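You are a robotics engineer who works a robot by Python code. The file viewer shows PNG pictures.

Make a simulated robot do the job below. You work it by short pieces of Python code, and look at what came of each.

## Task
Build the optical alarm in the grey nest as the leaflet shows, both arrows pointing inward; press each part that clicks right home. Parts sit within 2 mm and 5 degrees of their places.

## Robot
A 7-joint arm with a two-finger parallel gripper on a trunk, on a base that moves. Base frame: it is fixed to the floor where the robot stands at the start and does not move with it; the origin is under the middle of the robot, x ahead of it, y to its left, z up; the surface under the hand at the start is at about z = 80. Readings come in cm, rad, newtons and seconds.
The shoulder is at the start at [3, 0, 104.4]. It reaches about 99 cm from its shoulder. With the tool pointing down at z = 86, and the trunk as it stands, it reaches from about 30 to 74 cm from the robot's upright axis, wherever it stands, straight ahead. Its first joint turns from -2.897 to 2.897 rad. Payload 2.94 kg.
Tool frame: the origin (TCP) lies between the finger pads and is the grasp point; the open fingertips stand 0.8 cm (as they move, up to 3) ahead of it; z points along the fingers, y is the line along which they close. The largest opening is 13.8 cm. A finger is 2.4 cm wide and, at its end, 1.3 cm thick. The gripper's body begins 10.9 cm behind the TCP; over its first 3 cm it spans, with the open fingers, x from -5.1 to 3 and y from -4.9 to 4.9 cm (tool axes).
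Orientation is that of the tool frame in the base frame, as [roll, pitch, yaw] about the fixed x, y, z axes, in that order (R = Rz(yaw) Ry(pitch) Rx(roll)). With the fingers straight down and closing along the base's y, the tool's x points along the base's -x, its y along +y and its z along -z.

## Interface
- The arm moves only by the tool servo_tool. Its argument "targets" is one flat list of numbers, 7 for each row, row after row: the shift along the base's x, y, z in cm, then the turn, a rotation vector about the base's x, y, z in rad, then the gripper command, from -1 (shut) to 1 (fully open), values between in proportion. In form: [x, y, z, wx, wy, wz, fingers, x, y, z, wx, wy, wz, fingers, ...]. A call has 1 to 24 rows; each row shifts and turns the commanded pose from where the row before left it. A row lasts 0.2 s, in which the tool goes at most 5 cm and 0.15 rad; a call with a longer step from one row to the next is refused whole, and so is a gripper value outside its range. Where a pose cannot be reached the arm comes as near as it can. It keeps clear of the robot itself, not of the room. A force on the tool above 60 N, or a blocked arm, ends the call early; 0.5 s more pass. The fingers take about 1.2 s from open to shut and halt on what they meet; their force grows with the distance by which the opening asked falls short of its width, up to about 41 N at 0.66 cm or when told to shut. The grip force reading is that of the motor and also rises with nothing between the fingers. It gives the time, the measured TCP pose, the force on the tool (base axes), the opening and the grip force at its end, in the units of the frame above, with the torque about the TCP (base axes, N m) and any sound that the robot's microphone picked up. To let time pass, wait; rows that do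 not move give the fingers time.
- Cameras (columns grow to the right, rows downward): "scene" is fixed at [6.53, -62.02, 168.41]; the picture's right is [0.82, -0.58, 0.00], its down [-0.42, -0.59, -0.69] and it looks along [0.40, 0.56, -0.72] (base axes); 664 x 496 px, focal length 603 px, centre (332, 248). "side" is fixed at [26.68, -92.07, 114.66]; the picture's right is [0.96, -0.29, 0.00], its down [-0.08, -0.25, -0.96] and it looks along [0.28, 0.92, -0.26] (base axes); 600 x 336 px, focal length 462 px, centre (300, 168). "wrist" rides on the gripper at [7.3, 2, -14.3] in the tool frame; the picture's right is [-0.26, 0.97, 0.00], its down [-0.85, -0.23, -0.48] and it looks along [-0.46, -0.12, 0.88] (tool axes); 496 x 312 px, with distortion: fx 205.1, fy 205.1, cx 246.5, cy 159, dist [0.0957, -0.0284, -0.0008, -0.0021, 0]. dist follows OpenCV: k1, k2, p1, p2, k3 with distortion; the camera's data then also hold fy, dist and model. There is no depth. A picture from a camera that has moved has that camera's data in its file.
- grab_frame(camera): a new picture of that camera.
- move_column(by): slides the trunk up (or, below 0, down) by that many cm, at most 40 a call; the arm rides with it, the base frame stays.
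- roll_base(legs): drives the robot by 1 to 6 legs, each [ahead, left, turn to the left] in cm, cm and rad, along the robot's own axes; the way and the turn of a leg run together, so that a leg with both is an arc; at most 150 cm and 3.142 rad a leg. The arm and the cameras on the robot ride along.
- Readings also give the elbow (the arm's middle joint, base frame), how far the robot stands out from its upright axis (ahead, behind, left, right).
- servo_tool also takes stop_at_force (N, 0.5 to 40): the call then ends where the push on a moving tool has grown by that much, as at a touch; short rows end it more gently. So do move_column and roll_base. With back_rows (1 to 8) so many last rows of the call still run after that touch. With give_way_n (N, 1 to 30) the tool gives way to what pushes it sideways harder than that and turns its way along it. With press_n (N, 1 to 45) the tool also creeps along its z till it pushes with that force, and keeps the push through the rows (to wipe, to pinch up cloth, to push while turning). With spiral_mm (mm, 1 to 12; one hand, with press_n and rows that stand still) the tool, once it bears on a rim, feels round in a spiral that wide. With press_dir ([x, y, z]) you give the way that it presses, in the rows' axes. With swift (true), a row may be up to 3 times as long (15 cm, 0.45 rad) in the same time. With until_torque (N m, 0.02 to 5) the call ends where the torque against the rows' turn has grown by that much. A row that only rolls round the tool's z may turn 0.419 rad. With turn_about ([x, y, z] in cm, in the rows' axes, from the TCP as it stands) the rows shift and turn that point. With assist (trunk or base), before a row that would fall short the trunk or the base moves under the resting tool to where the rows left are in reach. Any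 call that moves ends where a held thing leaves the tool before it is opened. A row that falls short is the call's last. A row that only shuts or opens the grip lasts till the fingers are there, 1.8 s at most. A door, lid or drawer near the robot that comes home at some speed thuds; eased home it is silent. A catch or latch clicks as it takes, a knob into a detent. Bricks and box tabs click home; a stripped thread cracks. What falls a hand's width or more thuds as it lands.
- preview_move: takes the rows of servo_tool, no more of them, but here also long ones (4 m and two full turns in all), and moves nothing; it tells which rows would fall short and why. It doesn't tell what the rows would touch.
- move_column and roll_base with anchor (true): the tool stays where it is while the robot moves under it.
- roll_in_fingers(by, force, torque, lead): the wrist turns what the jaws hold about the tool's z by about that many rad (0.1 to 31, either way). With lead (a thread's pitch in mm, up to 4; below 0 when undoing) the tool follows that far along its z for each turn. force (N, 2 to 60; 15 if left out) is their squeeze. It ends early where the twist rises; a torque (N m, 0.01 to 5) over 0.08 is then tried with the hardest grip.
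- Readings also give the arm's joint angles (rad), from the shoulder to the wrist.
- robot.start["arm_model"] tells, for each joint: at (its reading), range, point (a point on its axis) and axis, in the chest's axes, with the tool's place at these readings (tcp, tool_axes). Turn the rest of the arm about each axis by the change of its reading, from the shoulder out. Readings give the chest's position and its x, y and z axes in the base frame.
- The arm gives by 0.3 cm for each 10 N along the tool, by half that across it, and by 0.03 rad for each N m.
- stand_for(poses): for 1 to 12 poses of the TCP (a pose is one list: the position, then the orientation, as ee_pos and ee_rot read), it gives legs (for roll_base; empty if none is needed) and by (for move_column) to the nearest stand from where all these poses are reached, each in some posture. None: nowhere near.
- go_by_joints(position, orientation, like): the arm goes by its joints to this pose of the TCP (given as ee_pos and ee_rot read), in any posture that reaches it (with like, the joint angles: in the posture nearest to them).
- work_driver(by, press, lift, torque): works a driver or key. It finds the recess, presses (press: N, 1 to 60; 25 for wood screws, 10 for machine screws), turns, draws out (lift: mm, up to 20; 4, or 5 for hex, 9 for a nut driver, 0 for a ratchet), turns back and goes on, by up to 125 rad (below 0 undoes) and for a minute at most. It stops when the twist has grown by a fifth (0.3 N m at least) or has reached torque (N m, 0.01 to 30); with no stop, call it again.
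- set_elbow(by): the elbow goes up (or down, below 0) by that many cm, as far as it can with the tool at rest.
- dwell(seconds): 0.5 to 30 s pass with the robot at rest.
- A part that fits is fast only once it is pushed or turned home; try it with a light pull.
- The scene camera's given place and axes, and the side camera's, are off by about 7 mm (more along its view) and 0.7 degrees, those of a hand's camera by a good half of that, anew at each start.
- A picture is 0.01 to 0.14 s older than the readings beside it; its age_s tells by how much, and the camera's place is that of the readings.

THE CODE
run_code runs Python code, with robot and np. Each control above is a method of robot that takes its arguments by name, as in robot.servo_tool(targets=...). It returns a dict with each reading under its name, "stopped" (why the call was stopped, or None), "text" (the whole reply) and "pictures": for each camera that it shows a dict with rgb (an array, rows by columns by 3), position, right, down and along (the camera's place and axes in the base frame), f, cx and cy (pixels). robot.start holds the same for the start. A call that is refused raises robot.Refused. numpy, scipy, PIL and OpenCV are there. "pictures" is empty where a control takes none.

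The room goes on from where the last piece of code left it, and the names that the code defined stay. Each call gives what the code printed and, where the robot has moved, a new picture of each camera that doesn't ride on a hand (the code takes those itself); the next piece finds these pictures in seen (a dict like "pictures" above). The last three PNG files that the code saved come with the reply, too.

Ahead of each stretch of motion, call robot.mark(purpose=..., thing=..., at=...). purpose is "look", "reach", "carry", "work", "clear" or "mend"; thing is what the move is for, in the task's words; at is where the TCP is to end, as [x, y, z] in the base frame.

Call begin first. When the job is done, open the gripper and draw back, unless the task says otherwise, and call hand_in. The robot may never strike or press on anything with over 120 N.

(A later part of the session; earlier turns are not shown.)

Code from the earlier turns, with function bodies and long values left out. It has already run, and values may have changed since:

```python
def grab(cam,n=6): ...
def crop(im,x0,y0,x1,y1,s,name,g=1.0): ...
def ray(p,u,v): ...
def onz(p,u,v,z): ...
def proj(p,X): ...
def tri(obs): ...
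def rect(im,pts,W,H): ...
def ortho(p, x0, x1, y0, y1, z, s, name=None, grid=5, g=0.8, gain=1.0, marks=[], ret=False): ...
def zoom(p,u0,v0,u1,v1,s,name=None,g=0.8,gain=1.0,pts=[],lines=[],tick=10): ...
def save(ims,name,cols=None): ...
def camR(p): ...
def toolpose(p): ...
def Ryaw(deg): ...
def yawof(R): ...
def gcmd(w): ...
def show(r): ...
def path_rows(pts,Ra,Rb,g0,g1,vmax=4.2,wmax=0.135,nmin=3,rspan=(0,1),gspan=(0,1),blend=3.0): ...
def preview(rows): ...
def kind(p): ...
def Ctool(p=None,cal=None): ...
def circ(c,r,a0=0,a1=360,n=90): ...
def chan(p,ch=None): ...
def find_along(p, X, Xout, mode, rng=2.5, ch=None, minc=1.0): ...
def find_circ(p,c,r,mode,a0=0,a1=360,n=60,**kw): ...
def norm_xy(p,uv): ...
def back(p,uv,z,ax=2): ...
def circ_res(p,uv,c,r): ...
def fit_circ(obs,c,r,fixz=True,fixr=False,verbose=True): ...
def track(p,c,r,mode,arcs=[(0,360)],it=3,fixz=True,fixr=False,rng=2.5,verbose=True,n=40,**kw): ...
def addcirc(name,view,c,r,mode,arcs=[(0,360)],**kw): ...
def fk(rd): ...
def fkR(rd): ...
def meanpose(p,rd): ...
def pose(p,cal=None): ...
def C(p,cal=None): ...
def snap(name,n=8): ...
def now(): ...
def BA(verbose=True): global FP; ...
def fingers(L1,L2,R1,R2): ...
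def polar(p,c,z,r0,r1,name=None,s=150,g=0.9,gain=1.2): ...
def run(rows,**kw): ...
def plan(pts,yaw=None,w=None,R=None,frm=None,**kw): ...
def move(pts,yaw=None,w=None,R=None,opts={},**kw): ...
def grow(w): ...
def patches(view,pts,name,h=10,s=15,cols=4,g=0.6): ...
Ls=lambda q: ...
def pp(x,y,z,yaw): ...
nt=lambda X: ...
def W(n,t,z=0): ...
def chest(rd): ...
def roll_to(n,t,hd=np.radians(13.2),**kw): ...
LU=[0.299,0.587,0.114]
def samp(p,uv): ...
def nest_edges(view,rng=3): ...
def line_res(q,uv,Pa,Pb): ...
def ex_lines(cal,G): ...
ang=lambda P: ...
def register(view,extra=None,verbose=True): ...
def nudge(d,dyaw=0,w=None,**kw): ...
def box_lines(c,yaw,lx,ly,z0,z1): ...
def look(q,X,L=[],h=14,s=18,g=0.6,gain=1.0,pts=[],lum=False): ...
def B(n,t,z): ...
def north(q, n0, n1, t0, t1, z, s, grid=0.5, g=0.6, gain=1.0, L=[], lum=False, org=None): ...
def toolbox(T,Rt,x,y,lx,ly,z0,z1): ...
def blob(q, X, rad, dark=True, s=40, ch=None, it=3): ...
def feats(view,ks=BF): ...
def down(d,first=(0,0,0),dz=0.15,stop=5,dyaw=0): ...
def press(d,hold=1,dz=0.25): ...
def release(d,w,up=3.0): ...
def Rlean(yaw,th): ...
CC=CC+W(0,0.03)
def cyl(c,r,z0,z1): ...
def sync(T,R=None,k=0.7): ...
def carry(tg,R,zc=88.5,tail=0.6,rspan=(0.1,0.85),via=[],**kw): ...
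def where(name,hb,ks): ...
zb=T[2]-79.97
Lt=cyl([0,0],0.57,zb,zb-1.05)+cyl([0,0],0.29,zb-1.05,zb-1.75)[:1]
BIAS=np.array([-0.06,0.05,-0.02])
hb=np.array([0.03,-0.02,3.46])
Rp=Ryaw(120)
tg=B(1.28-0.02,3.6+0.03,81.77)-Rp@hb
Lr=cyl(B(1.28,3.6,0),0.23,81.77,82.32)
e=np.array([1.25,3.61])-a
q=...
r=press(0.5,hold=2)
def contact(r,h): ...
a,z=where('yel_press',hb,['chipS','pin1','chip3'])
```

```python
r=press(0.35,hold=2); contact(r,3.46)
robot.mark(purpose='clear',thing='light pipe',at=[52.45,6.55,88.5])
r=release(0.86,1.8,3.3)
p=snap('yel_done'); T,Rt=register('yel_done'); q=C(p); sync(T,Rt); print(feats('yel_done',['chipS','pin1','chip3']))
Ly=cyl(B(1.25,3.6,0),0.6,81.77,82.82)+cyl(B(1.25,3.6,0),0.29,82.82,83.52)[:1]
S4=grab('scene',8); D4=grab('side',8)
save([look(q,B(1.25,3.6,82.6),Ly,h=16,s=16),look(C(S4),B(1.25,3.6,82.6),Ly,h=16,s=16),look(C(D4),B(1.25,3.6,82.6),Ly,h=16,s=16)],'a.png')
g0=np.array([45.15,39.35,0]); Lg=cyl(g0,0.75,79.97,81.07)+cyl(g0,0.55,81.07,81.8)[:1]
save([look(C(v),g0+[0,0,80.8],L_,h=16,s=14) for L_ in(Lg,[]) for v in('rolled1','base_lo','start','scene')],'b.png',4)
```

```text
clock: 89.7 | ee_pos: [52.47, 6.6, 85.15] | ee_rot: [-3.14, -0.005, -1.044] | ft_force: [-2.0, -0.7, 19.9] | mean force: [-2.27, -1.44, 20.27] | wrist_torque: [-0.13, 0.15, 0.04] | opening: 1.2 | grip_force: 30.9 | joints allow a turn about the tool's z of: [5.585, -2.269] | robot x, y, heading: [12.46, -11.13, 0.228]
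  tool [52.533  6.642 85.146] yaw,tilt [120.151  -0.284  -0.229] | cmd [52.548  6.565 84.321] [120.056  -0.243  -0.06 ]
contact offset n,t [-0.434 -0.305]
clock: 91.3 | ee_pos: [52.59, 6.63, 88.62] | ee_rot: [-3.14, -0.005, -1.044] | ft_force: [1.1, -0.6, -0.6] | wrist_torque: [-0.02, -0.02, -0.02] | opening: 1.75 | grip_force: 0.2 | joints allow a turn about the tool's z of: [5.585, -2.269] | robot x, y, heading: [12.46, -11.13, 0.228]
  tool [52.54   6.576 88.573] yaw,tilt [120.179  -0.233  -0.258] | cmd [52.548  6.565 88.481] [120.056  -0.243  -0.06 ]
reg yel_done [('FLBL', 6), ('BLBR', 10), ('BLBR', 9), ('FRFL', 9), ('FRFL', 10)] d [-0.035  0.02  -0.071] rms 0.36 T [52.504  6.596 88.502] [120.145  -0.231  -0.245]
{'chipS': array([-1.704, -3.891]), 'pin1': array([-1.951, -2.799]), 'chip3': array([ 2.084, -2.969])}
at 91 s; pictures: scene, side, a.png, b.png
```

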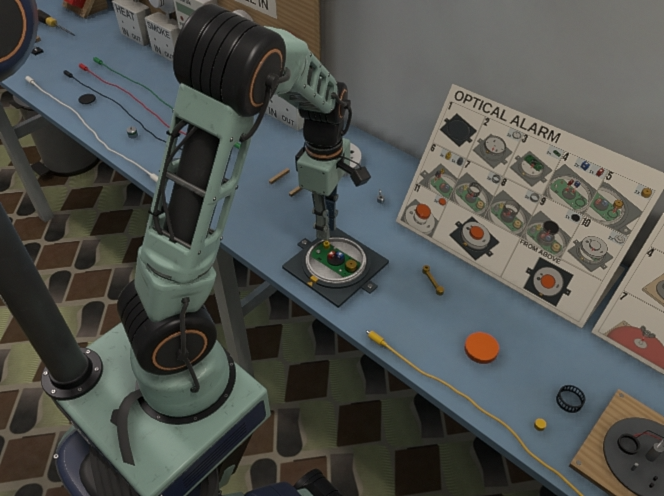

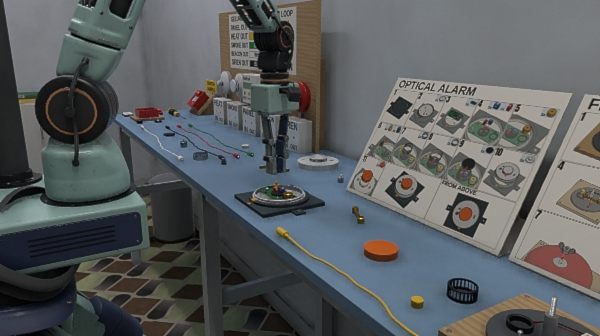

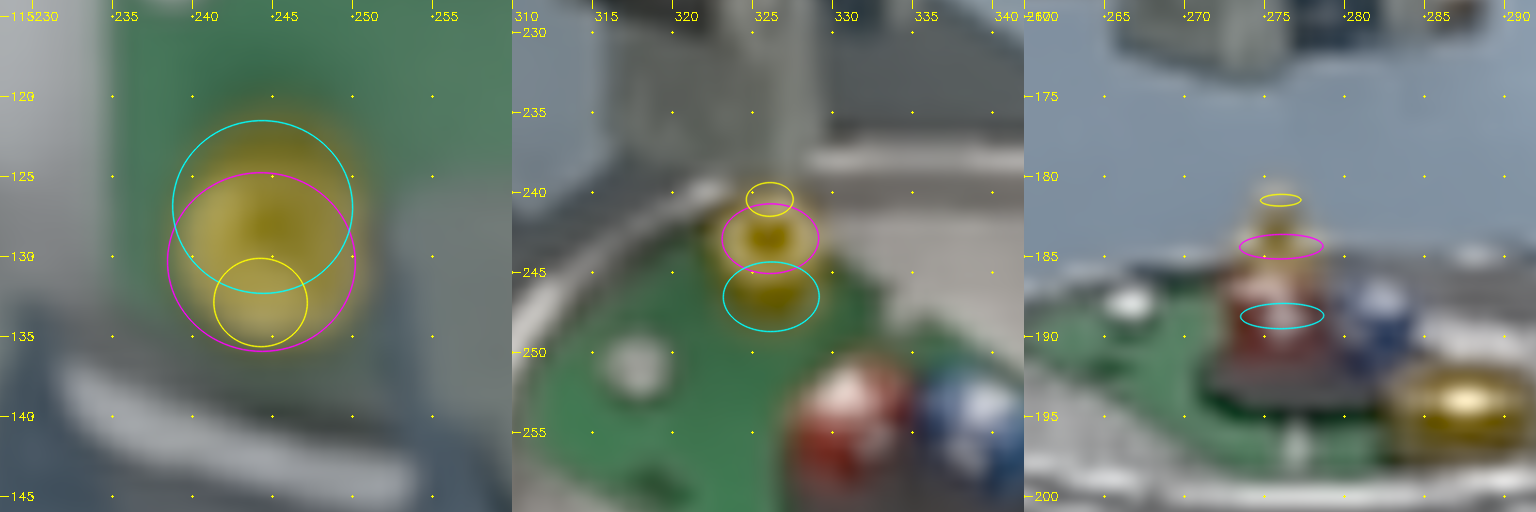

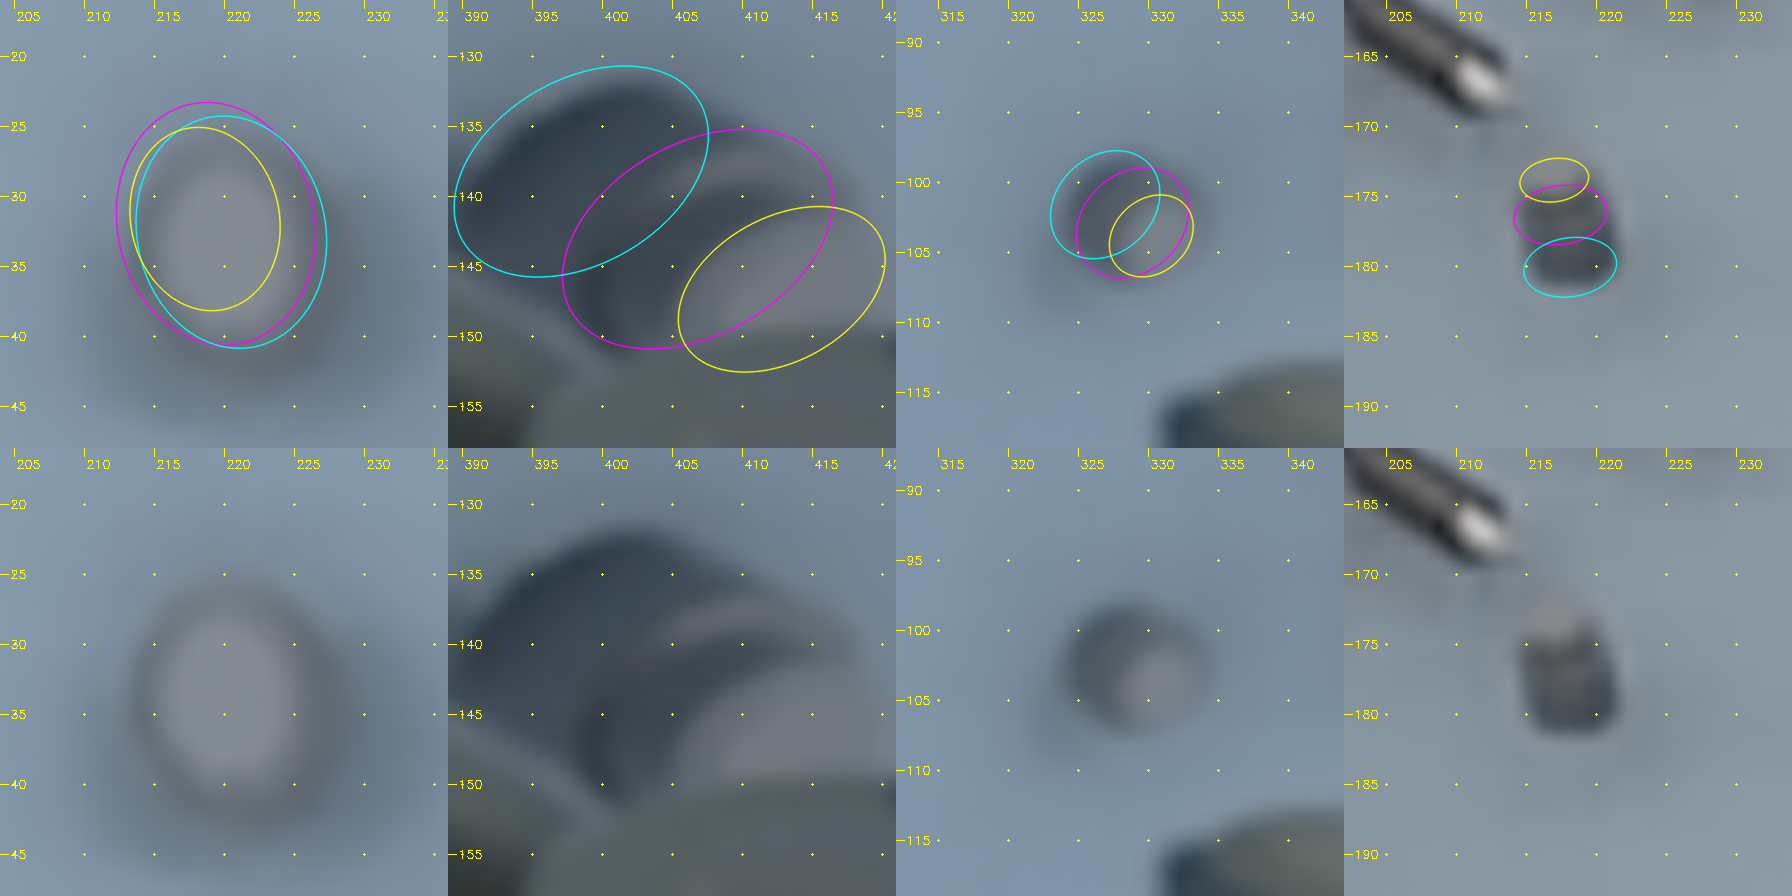

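```python
g0=np.array([45.27,39.47,0]); Rg=Ryaw(145); tg=g0+[0,0,79.97]-Rg@[0.5,0,3.52]
robot.mark(purpose='reach',thing='grey test button',at=[float(x) for x in tg])
rows=plan([tg+[0,0,4.8],tg+[0,0,1.9]],R=Rg,w=2.6); preview(rows); r=run(rows)
p=snap('grey_hi'); q=C(p)
c,r_,uv=track(q,g0+[0,0,81.75],0.5,'down',[(220,440)],ch=LU,fixr=True,minc=0.5)
Lg=cyl(c,0.75,79.97,81.05)+cyl(c,0.5,81.07,81.75)[:1]
save([look(q,g0+[0,0,80.8],L_,h=18,s=16) for L_ in(Lg,[])],'b.png')
zoom(p,0,0,496,312,2.5,'a.png',tick=20)
```

```text
every row is in reach
clock: 94.1 | ee_pos: [44.85, 39.69, 85.42] | ee_rot: [-3.138, 0.001, -0.613] | ft_force: [-0.6, 0.1, -1.0] | wrist_torque: [0.02, -0.03, -0.01] | opening: 2.38 | grip_force: 0.0 | joints allow a turn about the tool's z of: [5.061, -2.094] | robot x, y, heading: [12.46, -11.13, 0.228]
  tool [44.845 39.715 85.379] yaw,tilt [144.82   -0.058   0.11 ] | cmd [44.86  39.757 85.39 ] [145.   0.  -0.]
  circle [45.298 39.566 81.75 ] r 0.500 n 24 rms 0.49
at 94 s; pictures: scene, side, b.png, a.png
```

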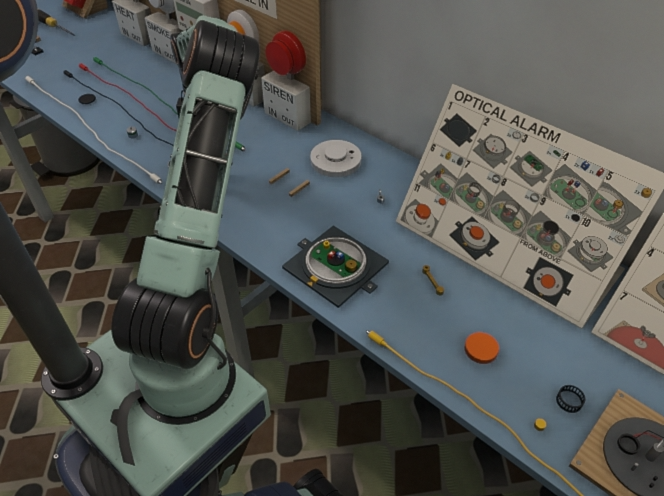

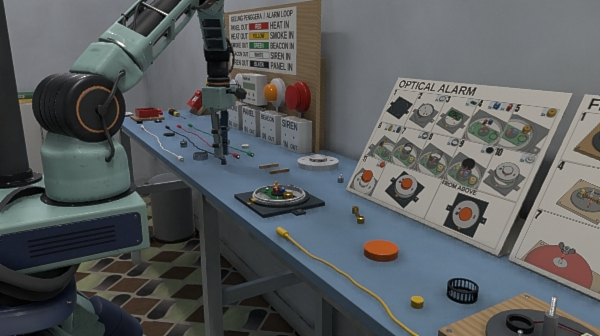

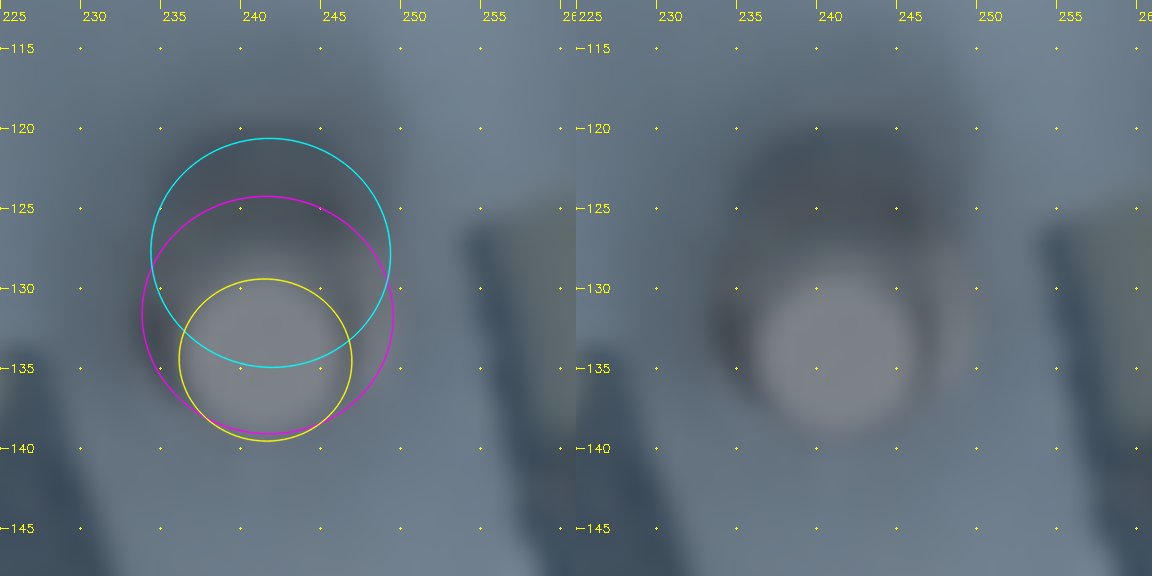

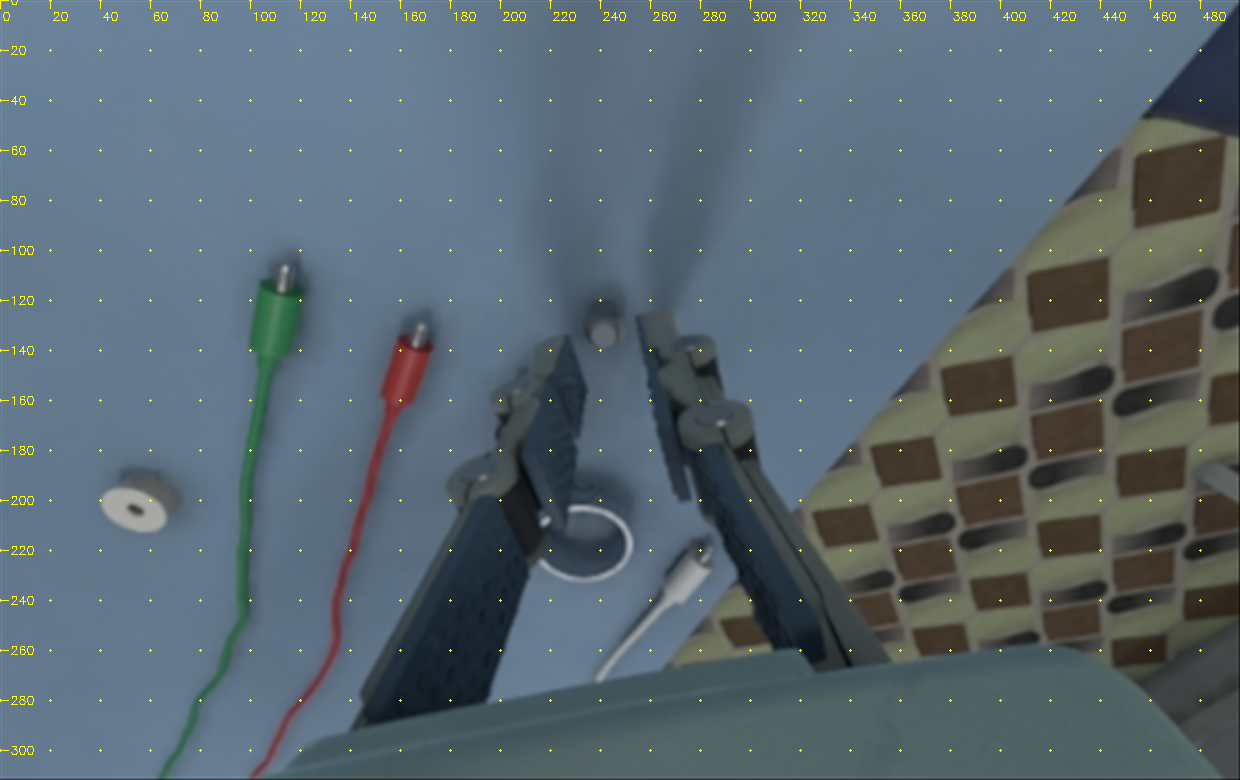

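```python
print(onz(q,241.3,133.8,81.75))
rows=nudge([0.07,0.08,-1.88],0)
r=run(np.r_[rows,grow(0.6)])
p=snap('grey_grip'); T,Rt=pose(p); ct=Ctool(p); zb=T[2]-79.97; print(zb)
Lt=cyl([0.52,-0.02],0.75,zb,zb-1.05)+cyl([0.52,-0.02],0.5,zb-1.05,zb-1.78)[:1]
save([look(ct,[0.5,0,zb-0.9],Lt,h=16,s=18,gain=1.8,g=1),look(ct,[0.5,0,zb-0.9],h=16,s=18,gain=1.8,g=1)],'a.png')
```

```text
[45.363 39.525 81.75 ]
clock: 95.7 | ee_pos: [44.97, 39.81, 83.49] | ee_rot: [-3.138, 0.001, -0.613] | ft_force: [-0.3, 0.1, 0.2] | wrist_torque: [-0.01, 0.0, 0.0] | opening: 1.58 | grip_force: 37.6 | joints allow a turn about the tool's z of: [5.061, -2.094] | robot x, y, heading: [12.46, -11.13, 0.228]
  tool [44.916 39.826 83.459] yaw,tilt [144.828  -0.109   0.137] | cmd [44.93  39.837 83.51 ] [145.   0.  -0.]
3.489458861968288
at 96 s; pictures: scene, side, a.png
```

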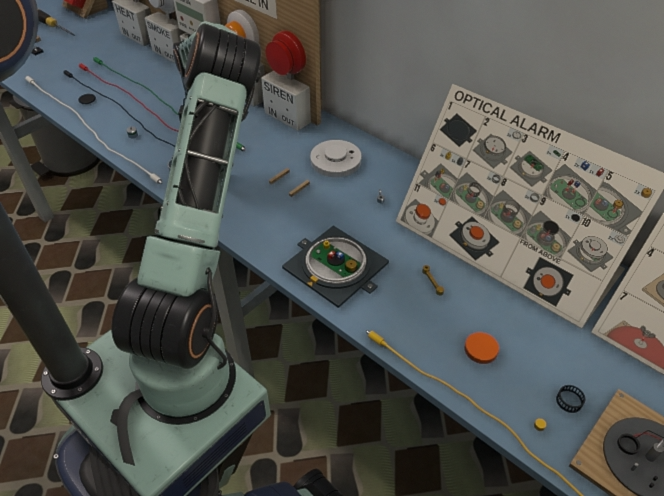

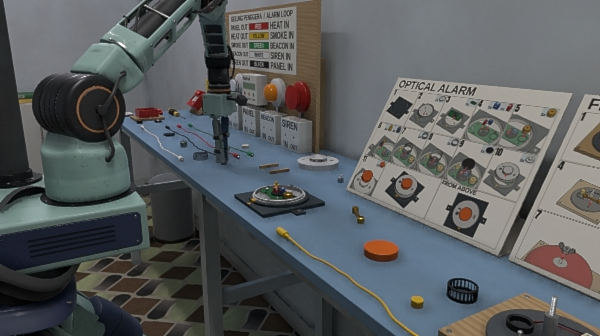

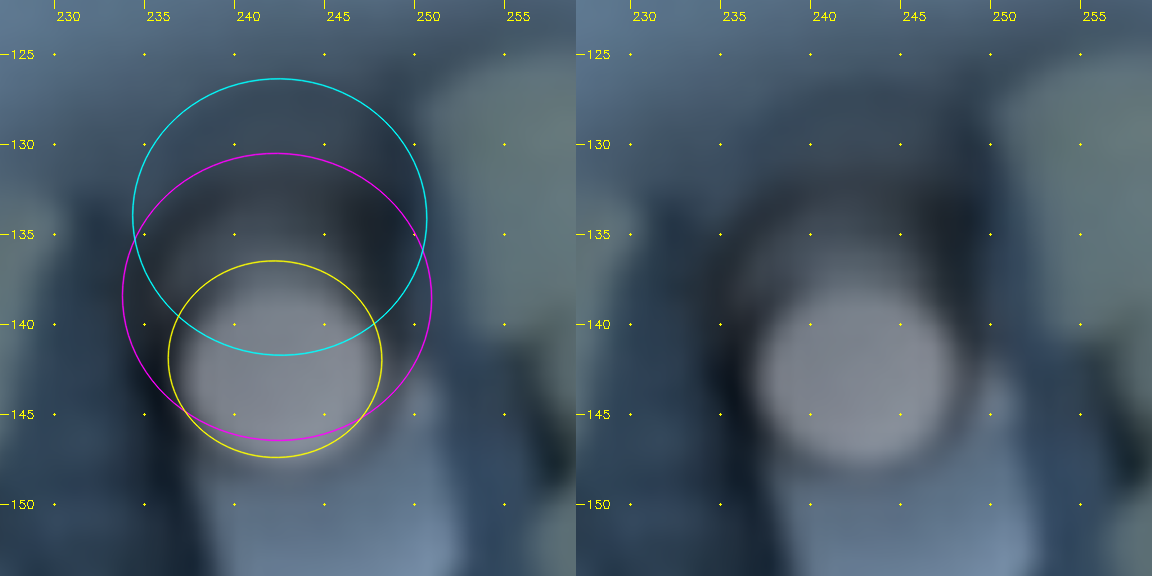

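```python
BIAS=np.array([-0.07,0.0,0.0])
sync(pose('grey_grip')[0]+BIAS,k=0.8)
hb=np.array([0.47,-0.015,3.49]); Rp=Ryaw(153)
tg=B(-0.9-0.05,3.8-0.03,81.77)-Rp@hb
robot.mark(purpose='carry',thing='grey test button on to the switch',at=[float(x) for x in tg])
r=carry(tg+[0,0,1.9],Rp,zc=89)
KS=['chipS','pin1','chip3','chip4']
a,z=where('grey_over',hb,KS); q=C('grey_over')
Lr=cyl(B(-0.9,3.8,0),0.4,81.77,82.32)+[circ(B(0,0,82.07),1.8),circ(B(1.3,3.6,83.52),0.29)]
save([look(q,B(-0.9,3.8,82.8),Lr,h=18,s=16),look(Ctool('grey_over'),[0.5,0,zb-0.9],Lt,h=18,s=16)],'a.png')
save([north(q,-3,3,-6,6,82.07,110,L=Lr+[circ(B(-0.03,0,82.25),5.29)])],'b.png')
```

```text
every row is in reach
clock: 98.8 | ee_pos: [49.99, 6.41, 87.18] | ee_rot: [3.139, 0.005, -0.475] | ft_force: [-0.3, 0.4, -0.2] | wrist_torque: [0.0, 0.01, -0.03] | opening: 1.58 | grip_force: 37.1 | joints allow a turn about the tool's z of: [6.283, -1.745] | robot x, y, heading: [12.46, -11.13, 0.228]
  tool [49.985  6.378 87.169] yaw,tilt [152.831   0.345  -0.044] | cmd [49.936  6.398 87.16 ] [153.   0.  -0.]
reg grey_over [('FLBL', 2), ('FLBL', 9), ('BLBR', 10), ('BRFR', 10), ('FRFL', 10), ('FRFL', 6)] d [-0.076 -0.052  0.04 ] rms 0.24 T [49.908  6.326 87.209] [152.842   0.355  -0.041]
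part at [-1.016  3.708] z 83.72 feature offsets {'chipS': array([-0.03, -0.11]), 'pin1': array([-0.05, -0.08]), 'chip3': array([-0.15, -0.01]), 'chip4': array([-0.08, -0.02])}
at 99 s; pictures: scene, side, a.png, b.png
```

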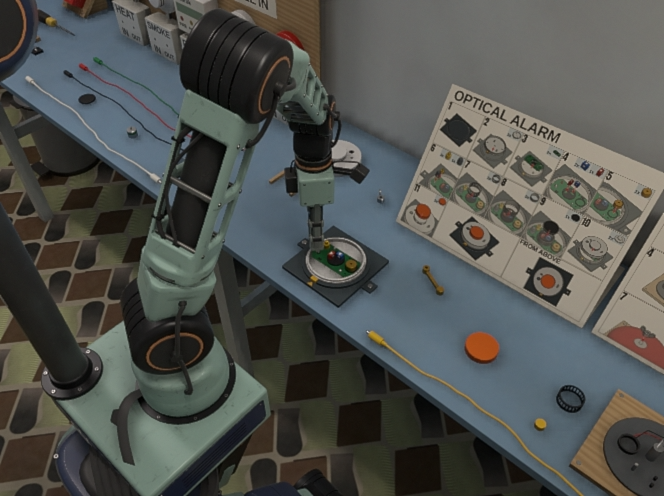

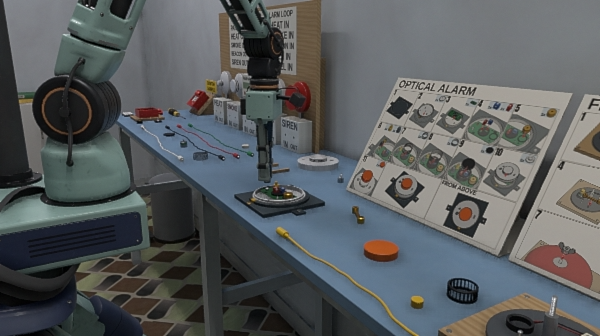

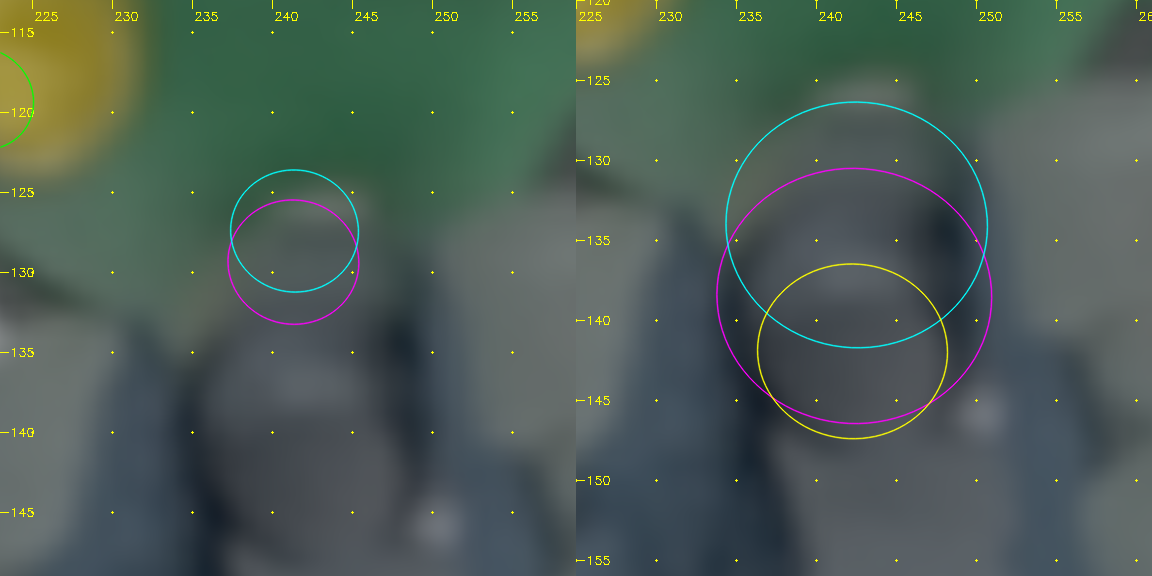

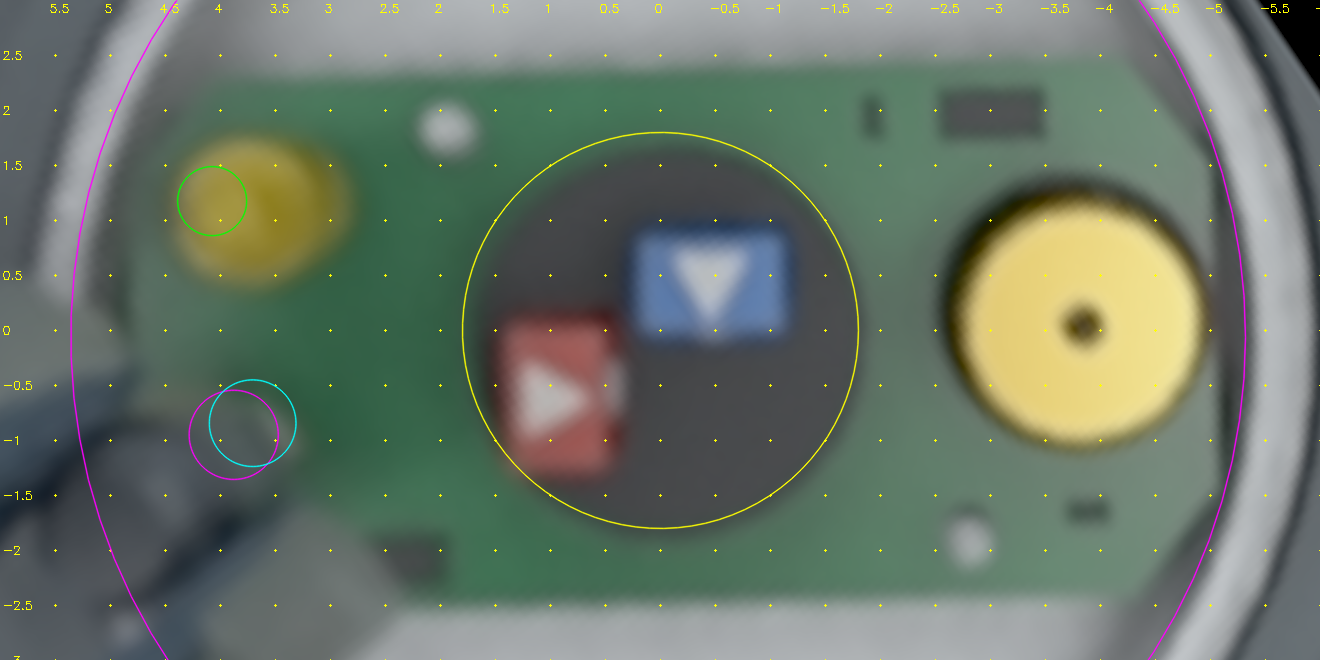

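```python
r=run(nudge(W(-0.04,-0.06,-1.2),0,nmin=3))
a,z=where('grey_near',hb,KS)
e=np.array([-1.02,3.70])-a; print('err',e)
if np.linalg.norm(e)<0.25:
    r=down(z-81.77+0.6,W(e[0]*0.8,e[1]*0.8,-0.04),dz=0.12,stop=4)
    a,z=where('grey_in',hb,KS); q=C('grey_in')
    save([look(q,B(-0.9,3.8,82.8),Lr,h=18,s=16),look(Ctool('grey_in'),[0.5,0,zb-0.9],Lt,h=18,s=16)],'a.png')
```

```text
clock: 99.7 | ee_pos: [49.75, 6.42, 86.04] | ee_rot: [3.139, 0.003, -0.475] | ft_force: [-0.2, 0.4, 0.0] | wrist_torque: [-0.02, 0.03, -0.02] | opening: 1.58 | grip_force: 37.4 | joints allow a turn about the tool's z of: [6.283, -1.745] | robot x, y, heading: [12.46, -11.13, 0.228]
  tool [49.812  6.392 86.058] yaw,tilt [152.786   0.209  -0.045] | cmd [49.911  6.33  85.96 ] [153.   0.  -0.]
reg grey_near [('FLBL', 2), ('FLBL', 8), ('BLBR', 10), ('BRFR', 10), ('FRFL', 10), ('FRFL', 5)] d [-0.065 -0.051  0.019] rms 0.24 T [49.748  6.341 86.076] [152.814   0.215  -0.04 ]
part at [-1.161  3.757] z 82.58 feature offsets {'chipS': array([-0.04, -0.11]), 'pin1': array([-0.08, -0.12]), 'chip3': array([-0.16, -0.01]), 'chip4': array([-0.08, -0.03])}
err [ 0.141 -0.057]
clock: 102.1 | ee_pos: [50.01, 6.26, 85.35] | ee_rot: [3.139, 0.003, -0.475] | ft_force: [0.2, 0.3, -0.9] | wrist_torque: [-0.03, 0.0, 0.01] | opening: 1.58 | grip_force: 37.3 | joints allow a turn about the tool's z of: [6.283, -1.745] | robot x, y, heading: [12.46, -11.13, 0.228] | stopped in row 9: the force on the tool changed by as much as was asked; the commanded pose now lies on the row's line, as far along as the tool got
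STOPPED stopped in row 9: the force on the tool changed by as much as was asked; the commanded pose now lies on the row's line, as far along as the tool got
  tool [50.026  6.245 85.298] yaw,tilt [152.83    0.248  -0.051] | cmd [50.031  6.312 84.505] [153.   0.  -0.]
reg grey_in [('FLBL', 3), ('FLBL', 9), ('BLBR', 10), ('BRFR', 10), ('FRFL', 10), ('FRFL', 5)] d [-0.021 -0.057  0.007] rms 0.26 T [50.006  6.188 85.305] [152.846   0.257  -0.045]
part at [-0.947  3.55 ] z 81.81 feature offsets {'chipS': array([-0.03, -0.2 ]), 'pin1': array([-0.06, -0.16]), 'chip3': array([-0.14, -0.1 ]), 'chip4': array([-0.04, -0.16])}
at 102 s; pictures: scene, side, a.png
```

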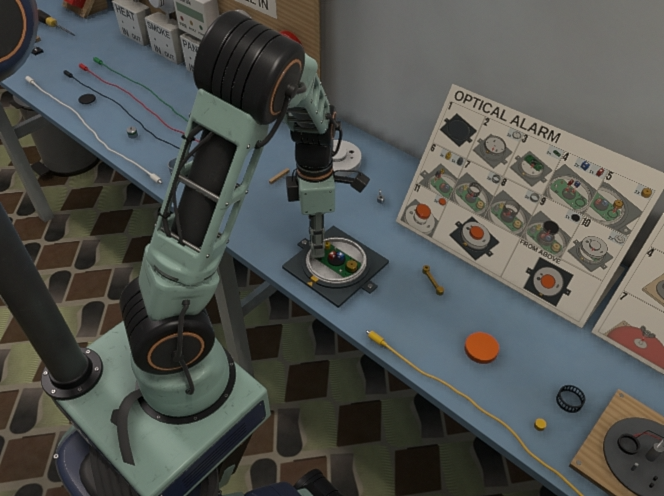

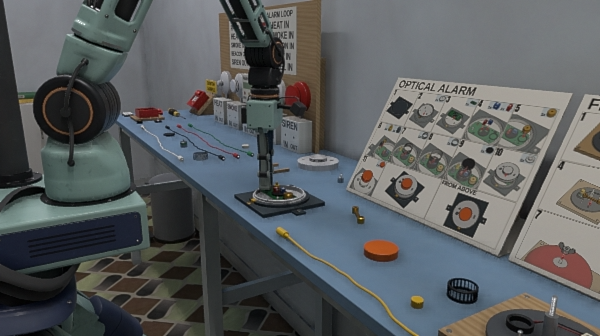

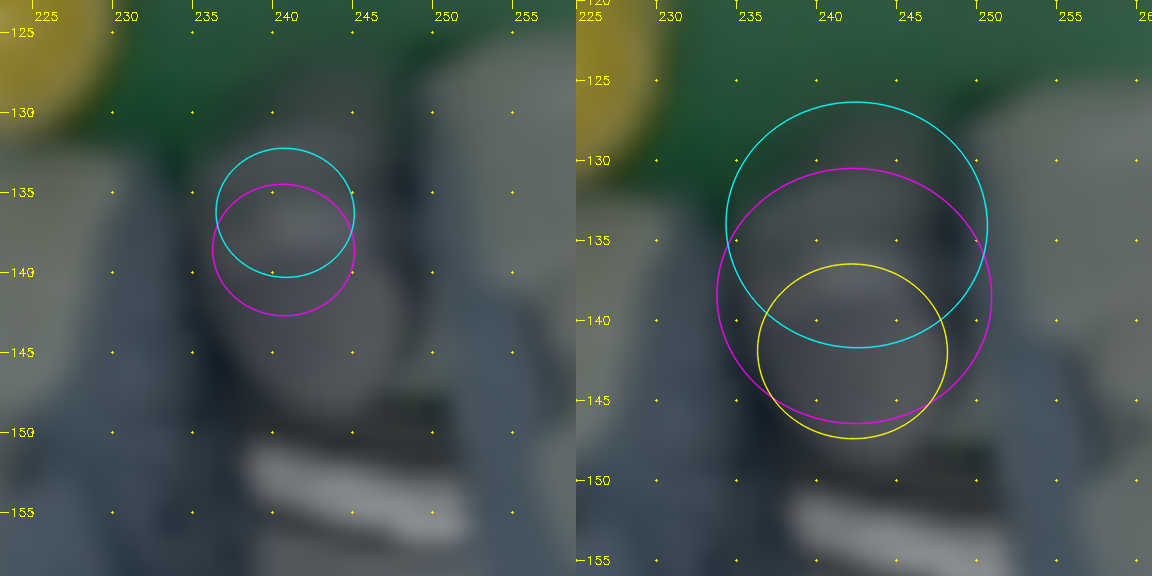

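```python
robot.mark(purpose='work',thing='seat the test button',at=[50.0,6.2,85.25])
r=press(0.5,hold=2); contact(r,3.49)
a,z=where('grey_press',hb,KS)
robot.mark(purpose='clear',thing='test button',at=[50.0,6.2,88.8])
r=release(0.48,2.15,3.5)
p=snap('grey_done'); T,Rt=register('grey_done'); q=C(p); sync(T,Rt); print(feats('grey_done',KS))
save([north(q,-3,3,-6,6,83.55,110)],'a.png')
c0=np.array([66.3,-43.8,0]); Lc=cyl(c0,2.07,79.97,81.55)
save([look(C('buz_hi'),c0+[0,0,80.8],h=40,s=10,g=0.5),look(C('buz_hi'),c0+[0,0,80.8],Lc,h=40,s=10,g=0.5)],'b.png')
```

```text
clock: 102.9 | ee_pos: [49.98, 6.3, 85.35] | ee_rot: [3.14, 0.0, -0.475] | ft_force: [-1.1, -0.2, 13.5] | mean force: [-1.82, -0.64, 13.02] | wrist_torque: [-0.04, -0.05, -0.02] | opening: 1.58 | grip_force: 37.2 | joints allow a turn about the tool's z of: [6.283, -1.745] | robot x, y, heading: [12.46, -11.13, 0.228]
  tool [49.981  6.228 85.28 ] yaw,tilt [152.815   0.053  -0.06 ] | cmd [50.026  6.245 84.798] [152.83    0.248  -0.051]
contact offset n,t [ 0.818 -0.331]
reg grey_press [('FLBL', 3), ('FLBL', 9), ('BLBR', 10), ('BRFR', 10), ('FRFL', 10), ('FRFL', 5)] d [-0.001 -0.004  0.019] rms 0.22 T [49.98   6.224 85.298] [152.823   0.056  -0.055]
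part at [-0.952  3.587] z 81.81 feature offsets {'chipS': array([-0.03, -0.2 ]), 'pin1': array([-0.04, -0.14]), 'chip3': array([-0.13, -0.09]), 'chip4': array([-0.04, -0.16])}
clock: 104.5 | ee_pos: [49.97, 6.31, 88.77] | ee_rot: [-3.14, 0.001, -0.477] | ft_force: [-0.2, 0.2, 0.5] | wrist_torque: [0.01, 0.0, 0.01] | opening: 2.17 | grip_force: 0.1 | joints allow a turn about the tool's z of: [5.236, -1.745] | robot x, y, heading: [12.46, -11.13, 0.228]
  tool [50.039  6.26  88.771] yaw,tilt [152.682   0.119   0.015] | cmd [50.026  6.245 88.778] [152.83    0.248  -0.051]
reg grey_done [('FLBL', 4), ('FLBL', 9), ('BLBR', 10), ('BLBR', 2), ('BRFR', 10), ('FRFL', 10), ('FRFL', 5)] d [-0.082 -0.021 -0.015] rms 0.24 T [49.957  6.239 88.756] [152.736   0.119   0.023]
{'chipS': array([-1.711, -4.001]), 'pin1': array([-1.924, -2.914]), 'chip3': array([ 1.987, -3.093]), 'chip4': array([ 1.939, -2.067])}
at 105 s; pictures: scene, side, a.png, b.png
```

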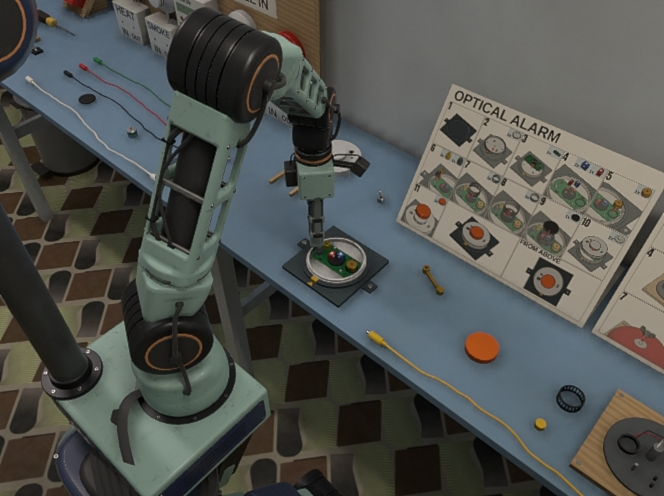

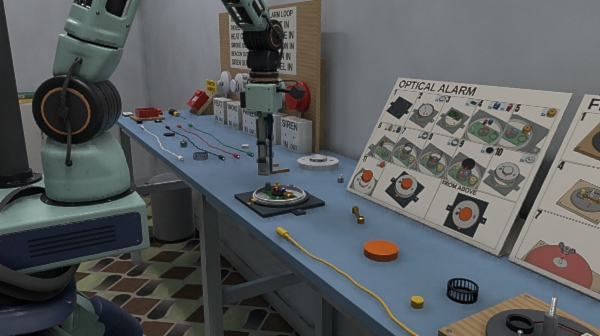

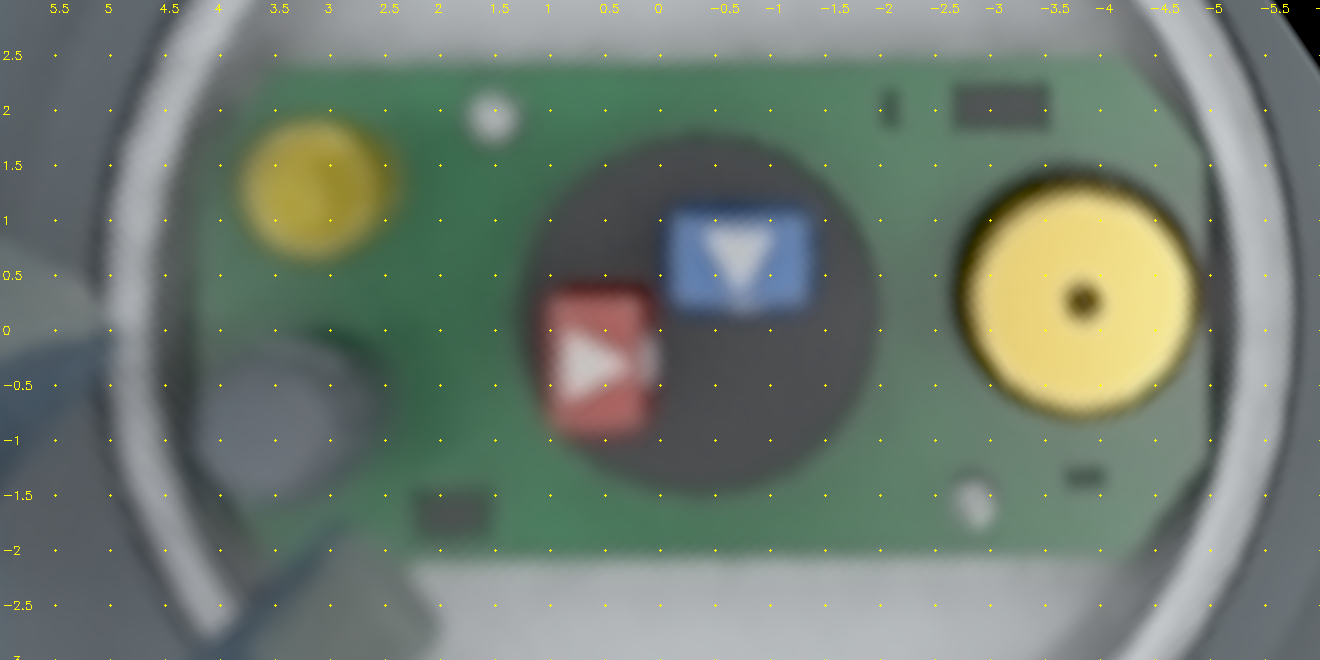

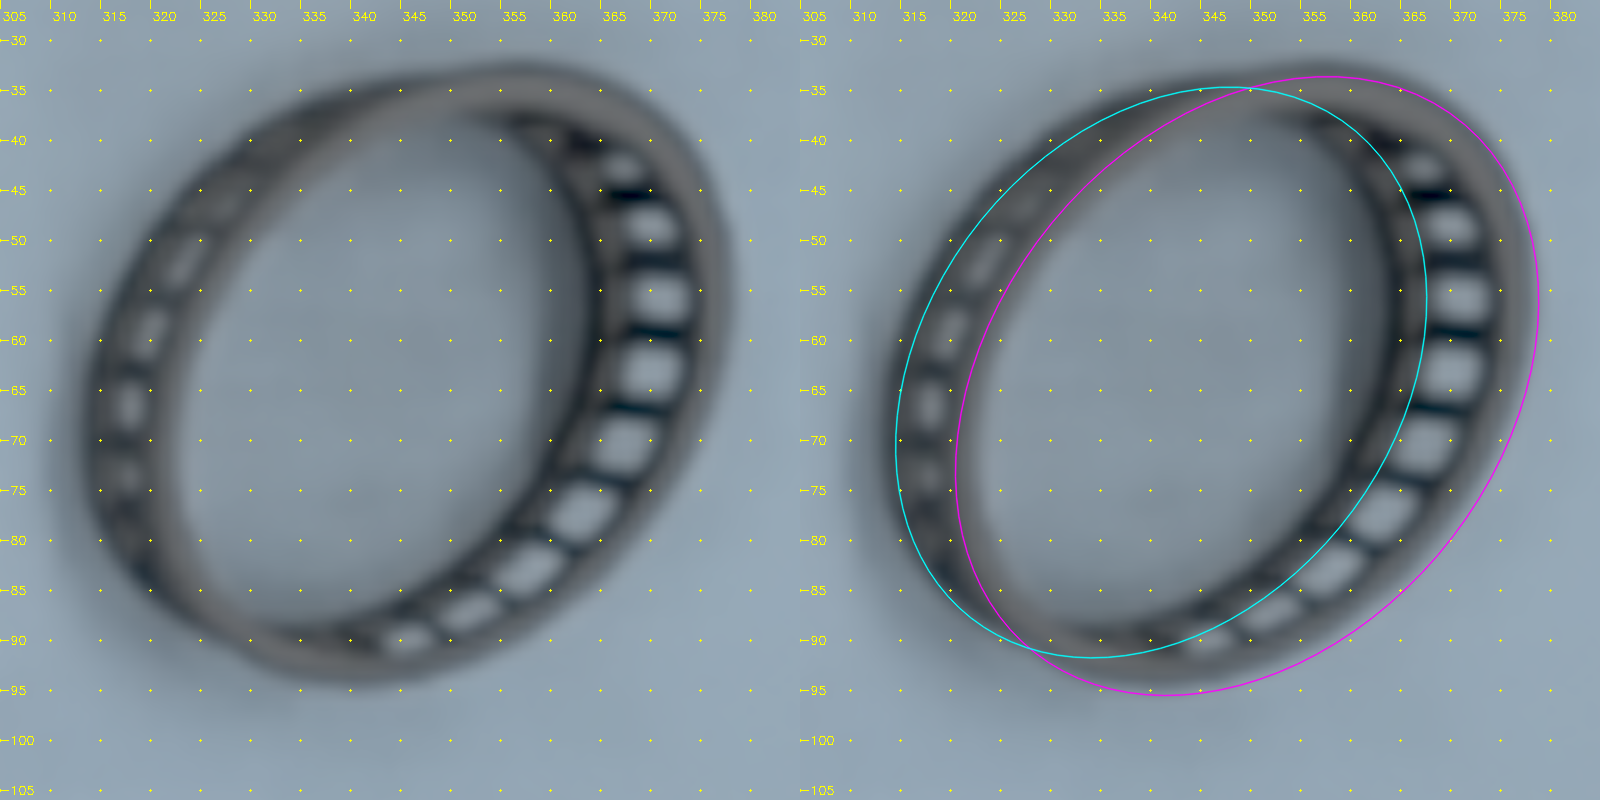

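```python
CC=CC+W(-0.07,-0.155); print(CC)
c0=np.array([66.38,-43.82,0])
robot.mark(purpose='reach',thing='black slatted chamber ring',at=[66.38,-43.82,83.57])
rows=plan([c0+[0,0,88.8],c0+[0,0,85.4]],yaw=105,w=5.3); preview(rows); r=run(rows)
p=snap('cage_hi'); q=C(p)
c,r_,uv=track(q,c0+[0,0,81.55],2.07,'up',[(35,175)],ch=LU); 
c1,r1,uv=track(q,c0+[0,0,81.55],1.85,'down',[(215,345)],ch=LU)
c2,r2,uv=track(q,c0+[0,0,79.97],2.07,'up',[(215,345)],ch=LU,fixr=True)
Lc=cyl(c,r_,79.97,81.55)
save([look(q,c0+[0,0,80.8],L_,h=32,s=10) for L_ in(Lc,[])],'b.png')
```

```text
[52.115  2.578  0.   ]
every row is in reach
clock: 108.2 | ee_pos: [66.35, -43.84, 85.48] | ee_rot: [-3.141, 0.002, -1.308] | ft_force: [0.6, 0.5, 1.0] | wrist_torque: [-0.02, 0.0, 0.0] | opening: 5.26 | grip_force: 0.0 | joints allow a turn about the tool's z of: [5.934, -1.047] | robot x, y, heading: [12.46, -11.13, 0.228]
  tool [ 66.408 -43.864  85.423] yaw,tilt [105.106  -0.019   0.1  ] | cmd [ 66.38 -43.82  85.4 ] [105.   0.  -0.]
  circle [ 66.405 -43.853  81.55 ] r 2.117 n 15 rms 0.06
  circle [ 66.335 -43.635  81.55 ] r 2.027 n 13 rms 0.58
  circle [ 66.397 -43.886  79.97 ] r 2.070 n 14 rms 0.10
at 108 s; pictures: scene, side, b.png
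```

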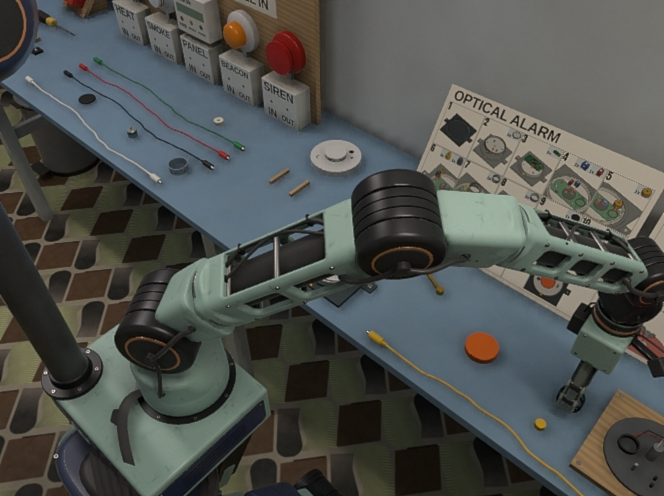

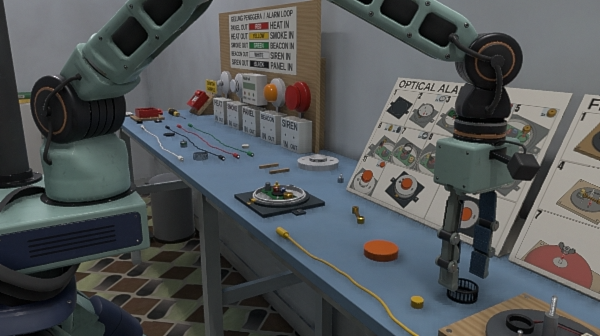

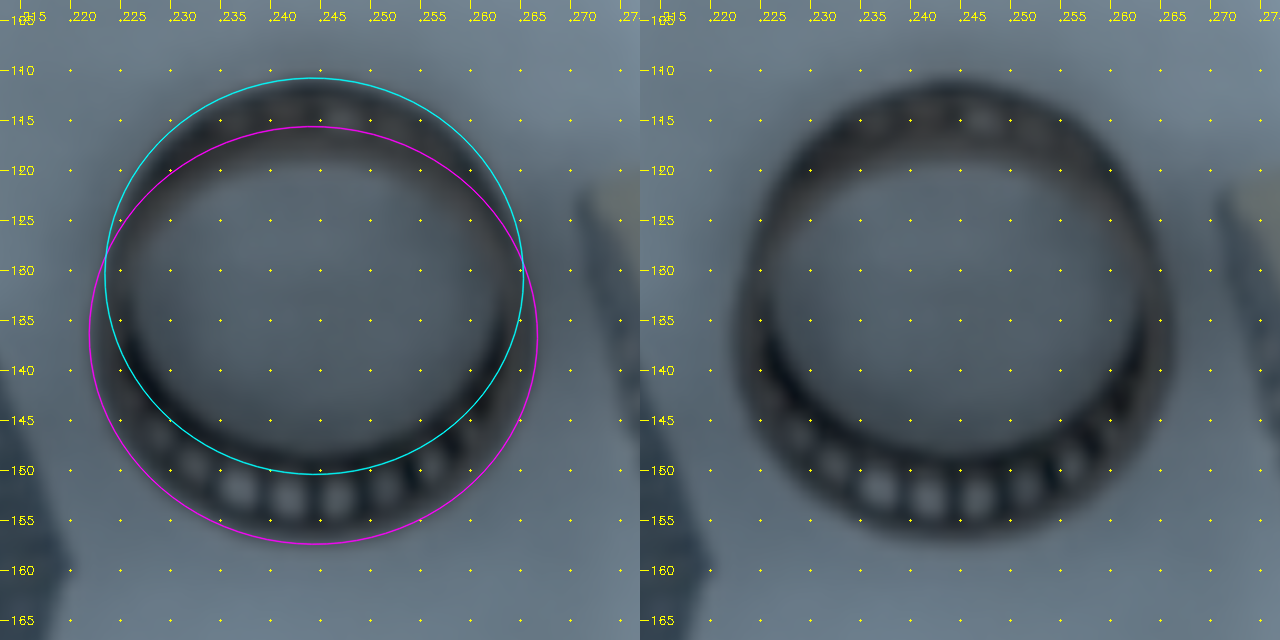

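```python
rows=nudge([0.0,0.0,-1.85],0,w=5.0)
r=run(np.r_[rows,grow(3.55)])
p=snap('cage_grip'); T,Rt=pose(p); ct=Ctool(p); zb=T[2]-79.97; print(zb)
c,r_,uv=track(ct,[0,0,zb-1.58],2.1,'up',[(125,235)],ch=LU,fixr=True)
c2,r2,uv=track(ct,[0,0,zb],2.1,'up',[(-55,55)],ch=LU,fixr=True)
hb=np.r_[(c[:2]+c2[:2])/2,zb]; Lt=cyl(hb,2.1,zb,zb-1.58)
ims=[look(ct,[0,0,zb-0.9],Lt,h=32,s=9)]
assert 4.0<r['opening']<4.35
sync(T+BIAS,k=0.6)
Rp=Ryaw(103.2); tg=B(0,0,81.77)-Rp@hb
robot.mark(purpose='carry',thing='black chamber ring round the chamber floor',at=[float(x) for x in tg])
r=carry(tg+[0,0,1.75],Rp,zc=89)
a,z=where('cage_over',hb,KS); q=C('cage_over')
ims+=[look(Ctool('cage_over'),[0,0,zb-0.9],Lt,h=32,s=9)]; save(ims,'a.png')
Lr=[circ(B(0,0,82.07),1.8),circ(B(0.26,-3.7,82.8),0.18),circ(B(0.0,0,82.25),5.29),circ(B(0.26,-3.7,82.77),1.05)]
save([north(q,-3,3,-6,6,82.07,110,L=Lr)],'b.png')
```

```text
clock: 109.8 | ee_pos: [66.35, -43.86, 83.65] | ee_rot: [-3.141, 0.002, -1.308] | ft_force: [0.9, -0.6, 0.8] | wrist_torque: [-0.02, -0.03, -0.01] | opening: 4.15 | grip_force: 31.8 | joints allow a turn about the tool's z of: [5.934, -1.047] | robot x, y, heading: [12.46, -11.13, 0.228]
  tool [ 66.499 -43.838  83.637] yaw,tilt [105.123  -0.015   0.074] | cmd [ 66.38 -43.82  83.55] [105.   0.  -0.]
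3.66656719231986
  circle [-0.047 -0.013  2.087] r 2.100 n 12 rms 0.06
  circle [-0.018 -0.     3.667] r 2.100 n 12 rms 0.10
every row is in reach
clock: 113.7 | ee_pos: [51.97, 2.58, 87.17] | ee_rot: [-3.14, 0.003, -1.343] | ft_force: [-0.1, 0.9, 0.5] | wrist_torque: [-0.05, 0.0, 0.02] | opening: 4.15 | grip_force: 30.9 | joints allow a turn about the tool's z of: [5.411, -2.443] | robot x, y, heading: [12.46, -11.13, 0.228]
  tool [52.052  2.481 87.14 ] yaw,tilt [103.117  -0.061   0.205] | cmd [52.116  2.545 87.187] [103.2   0.   -0. ]
reg cage_over [('FLBL', 2), ('BLBR', 4), ('BLBR', 10), ('BRFR', 10), ('BRFR', 10), ('FRFL', 10), ('FRFL', 10)] d [-0.12   0.088 -0.053] rms 0.43 T [51.932  2.569 87.087] [103.101  -0.054   0.215]
part at [-0.167  0.078] z 83.42 feature offsets {'chipS': array([ 0.05, -0.02]), 'pin1': array([0.04, 0.06]), 'chip3': array([ 0.02, -0.02]), 'chip4': array([0.08, 0.03])}
at 114 s; pictures: scene, side, a.png, b.png
```

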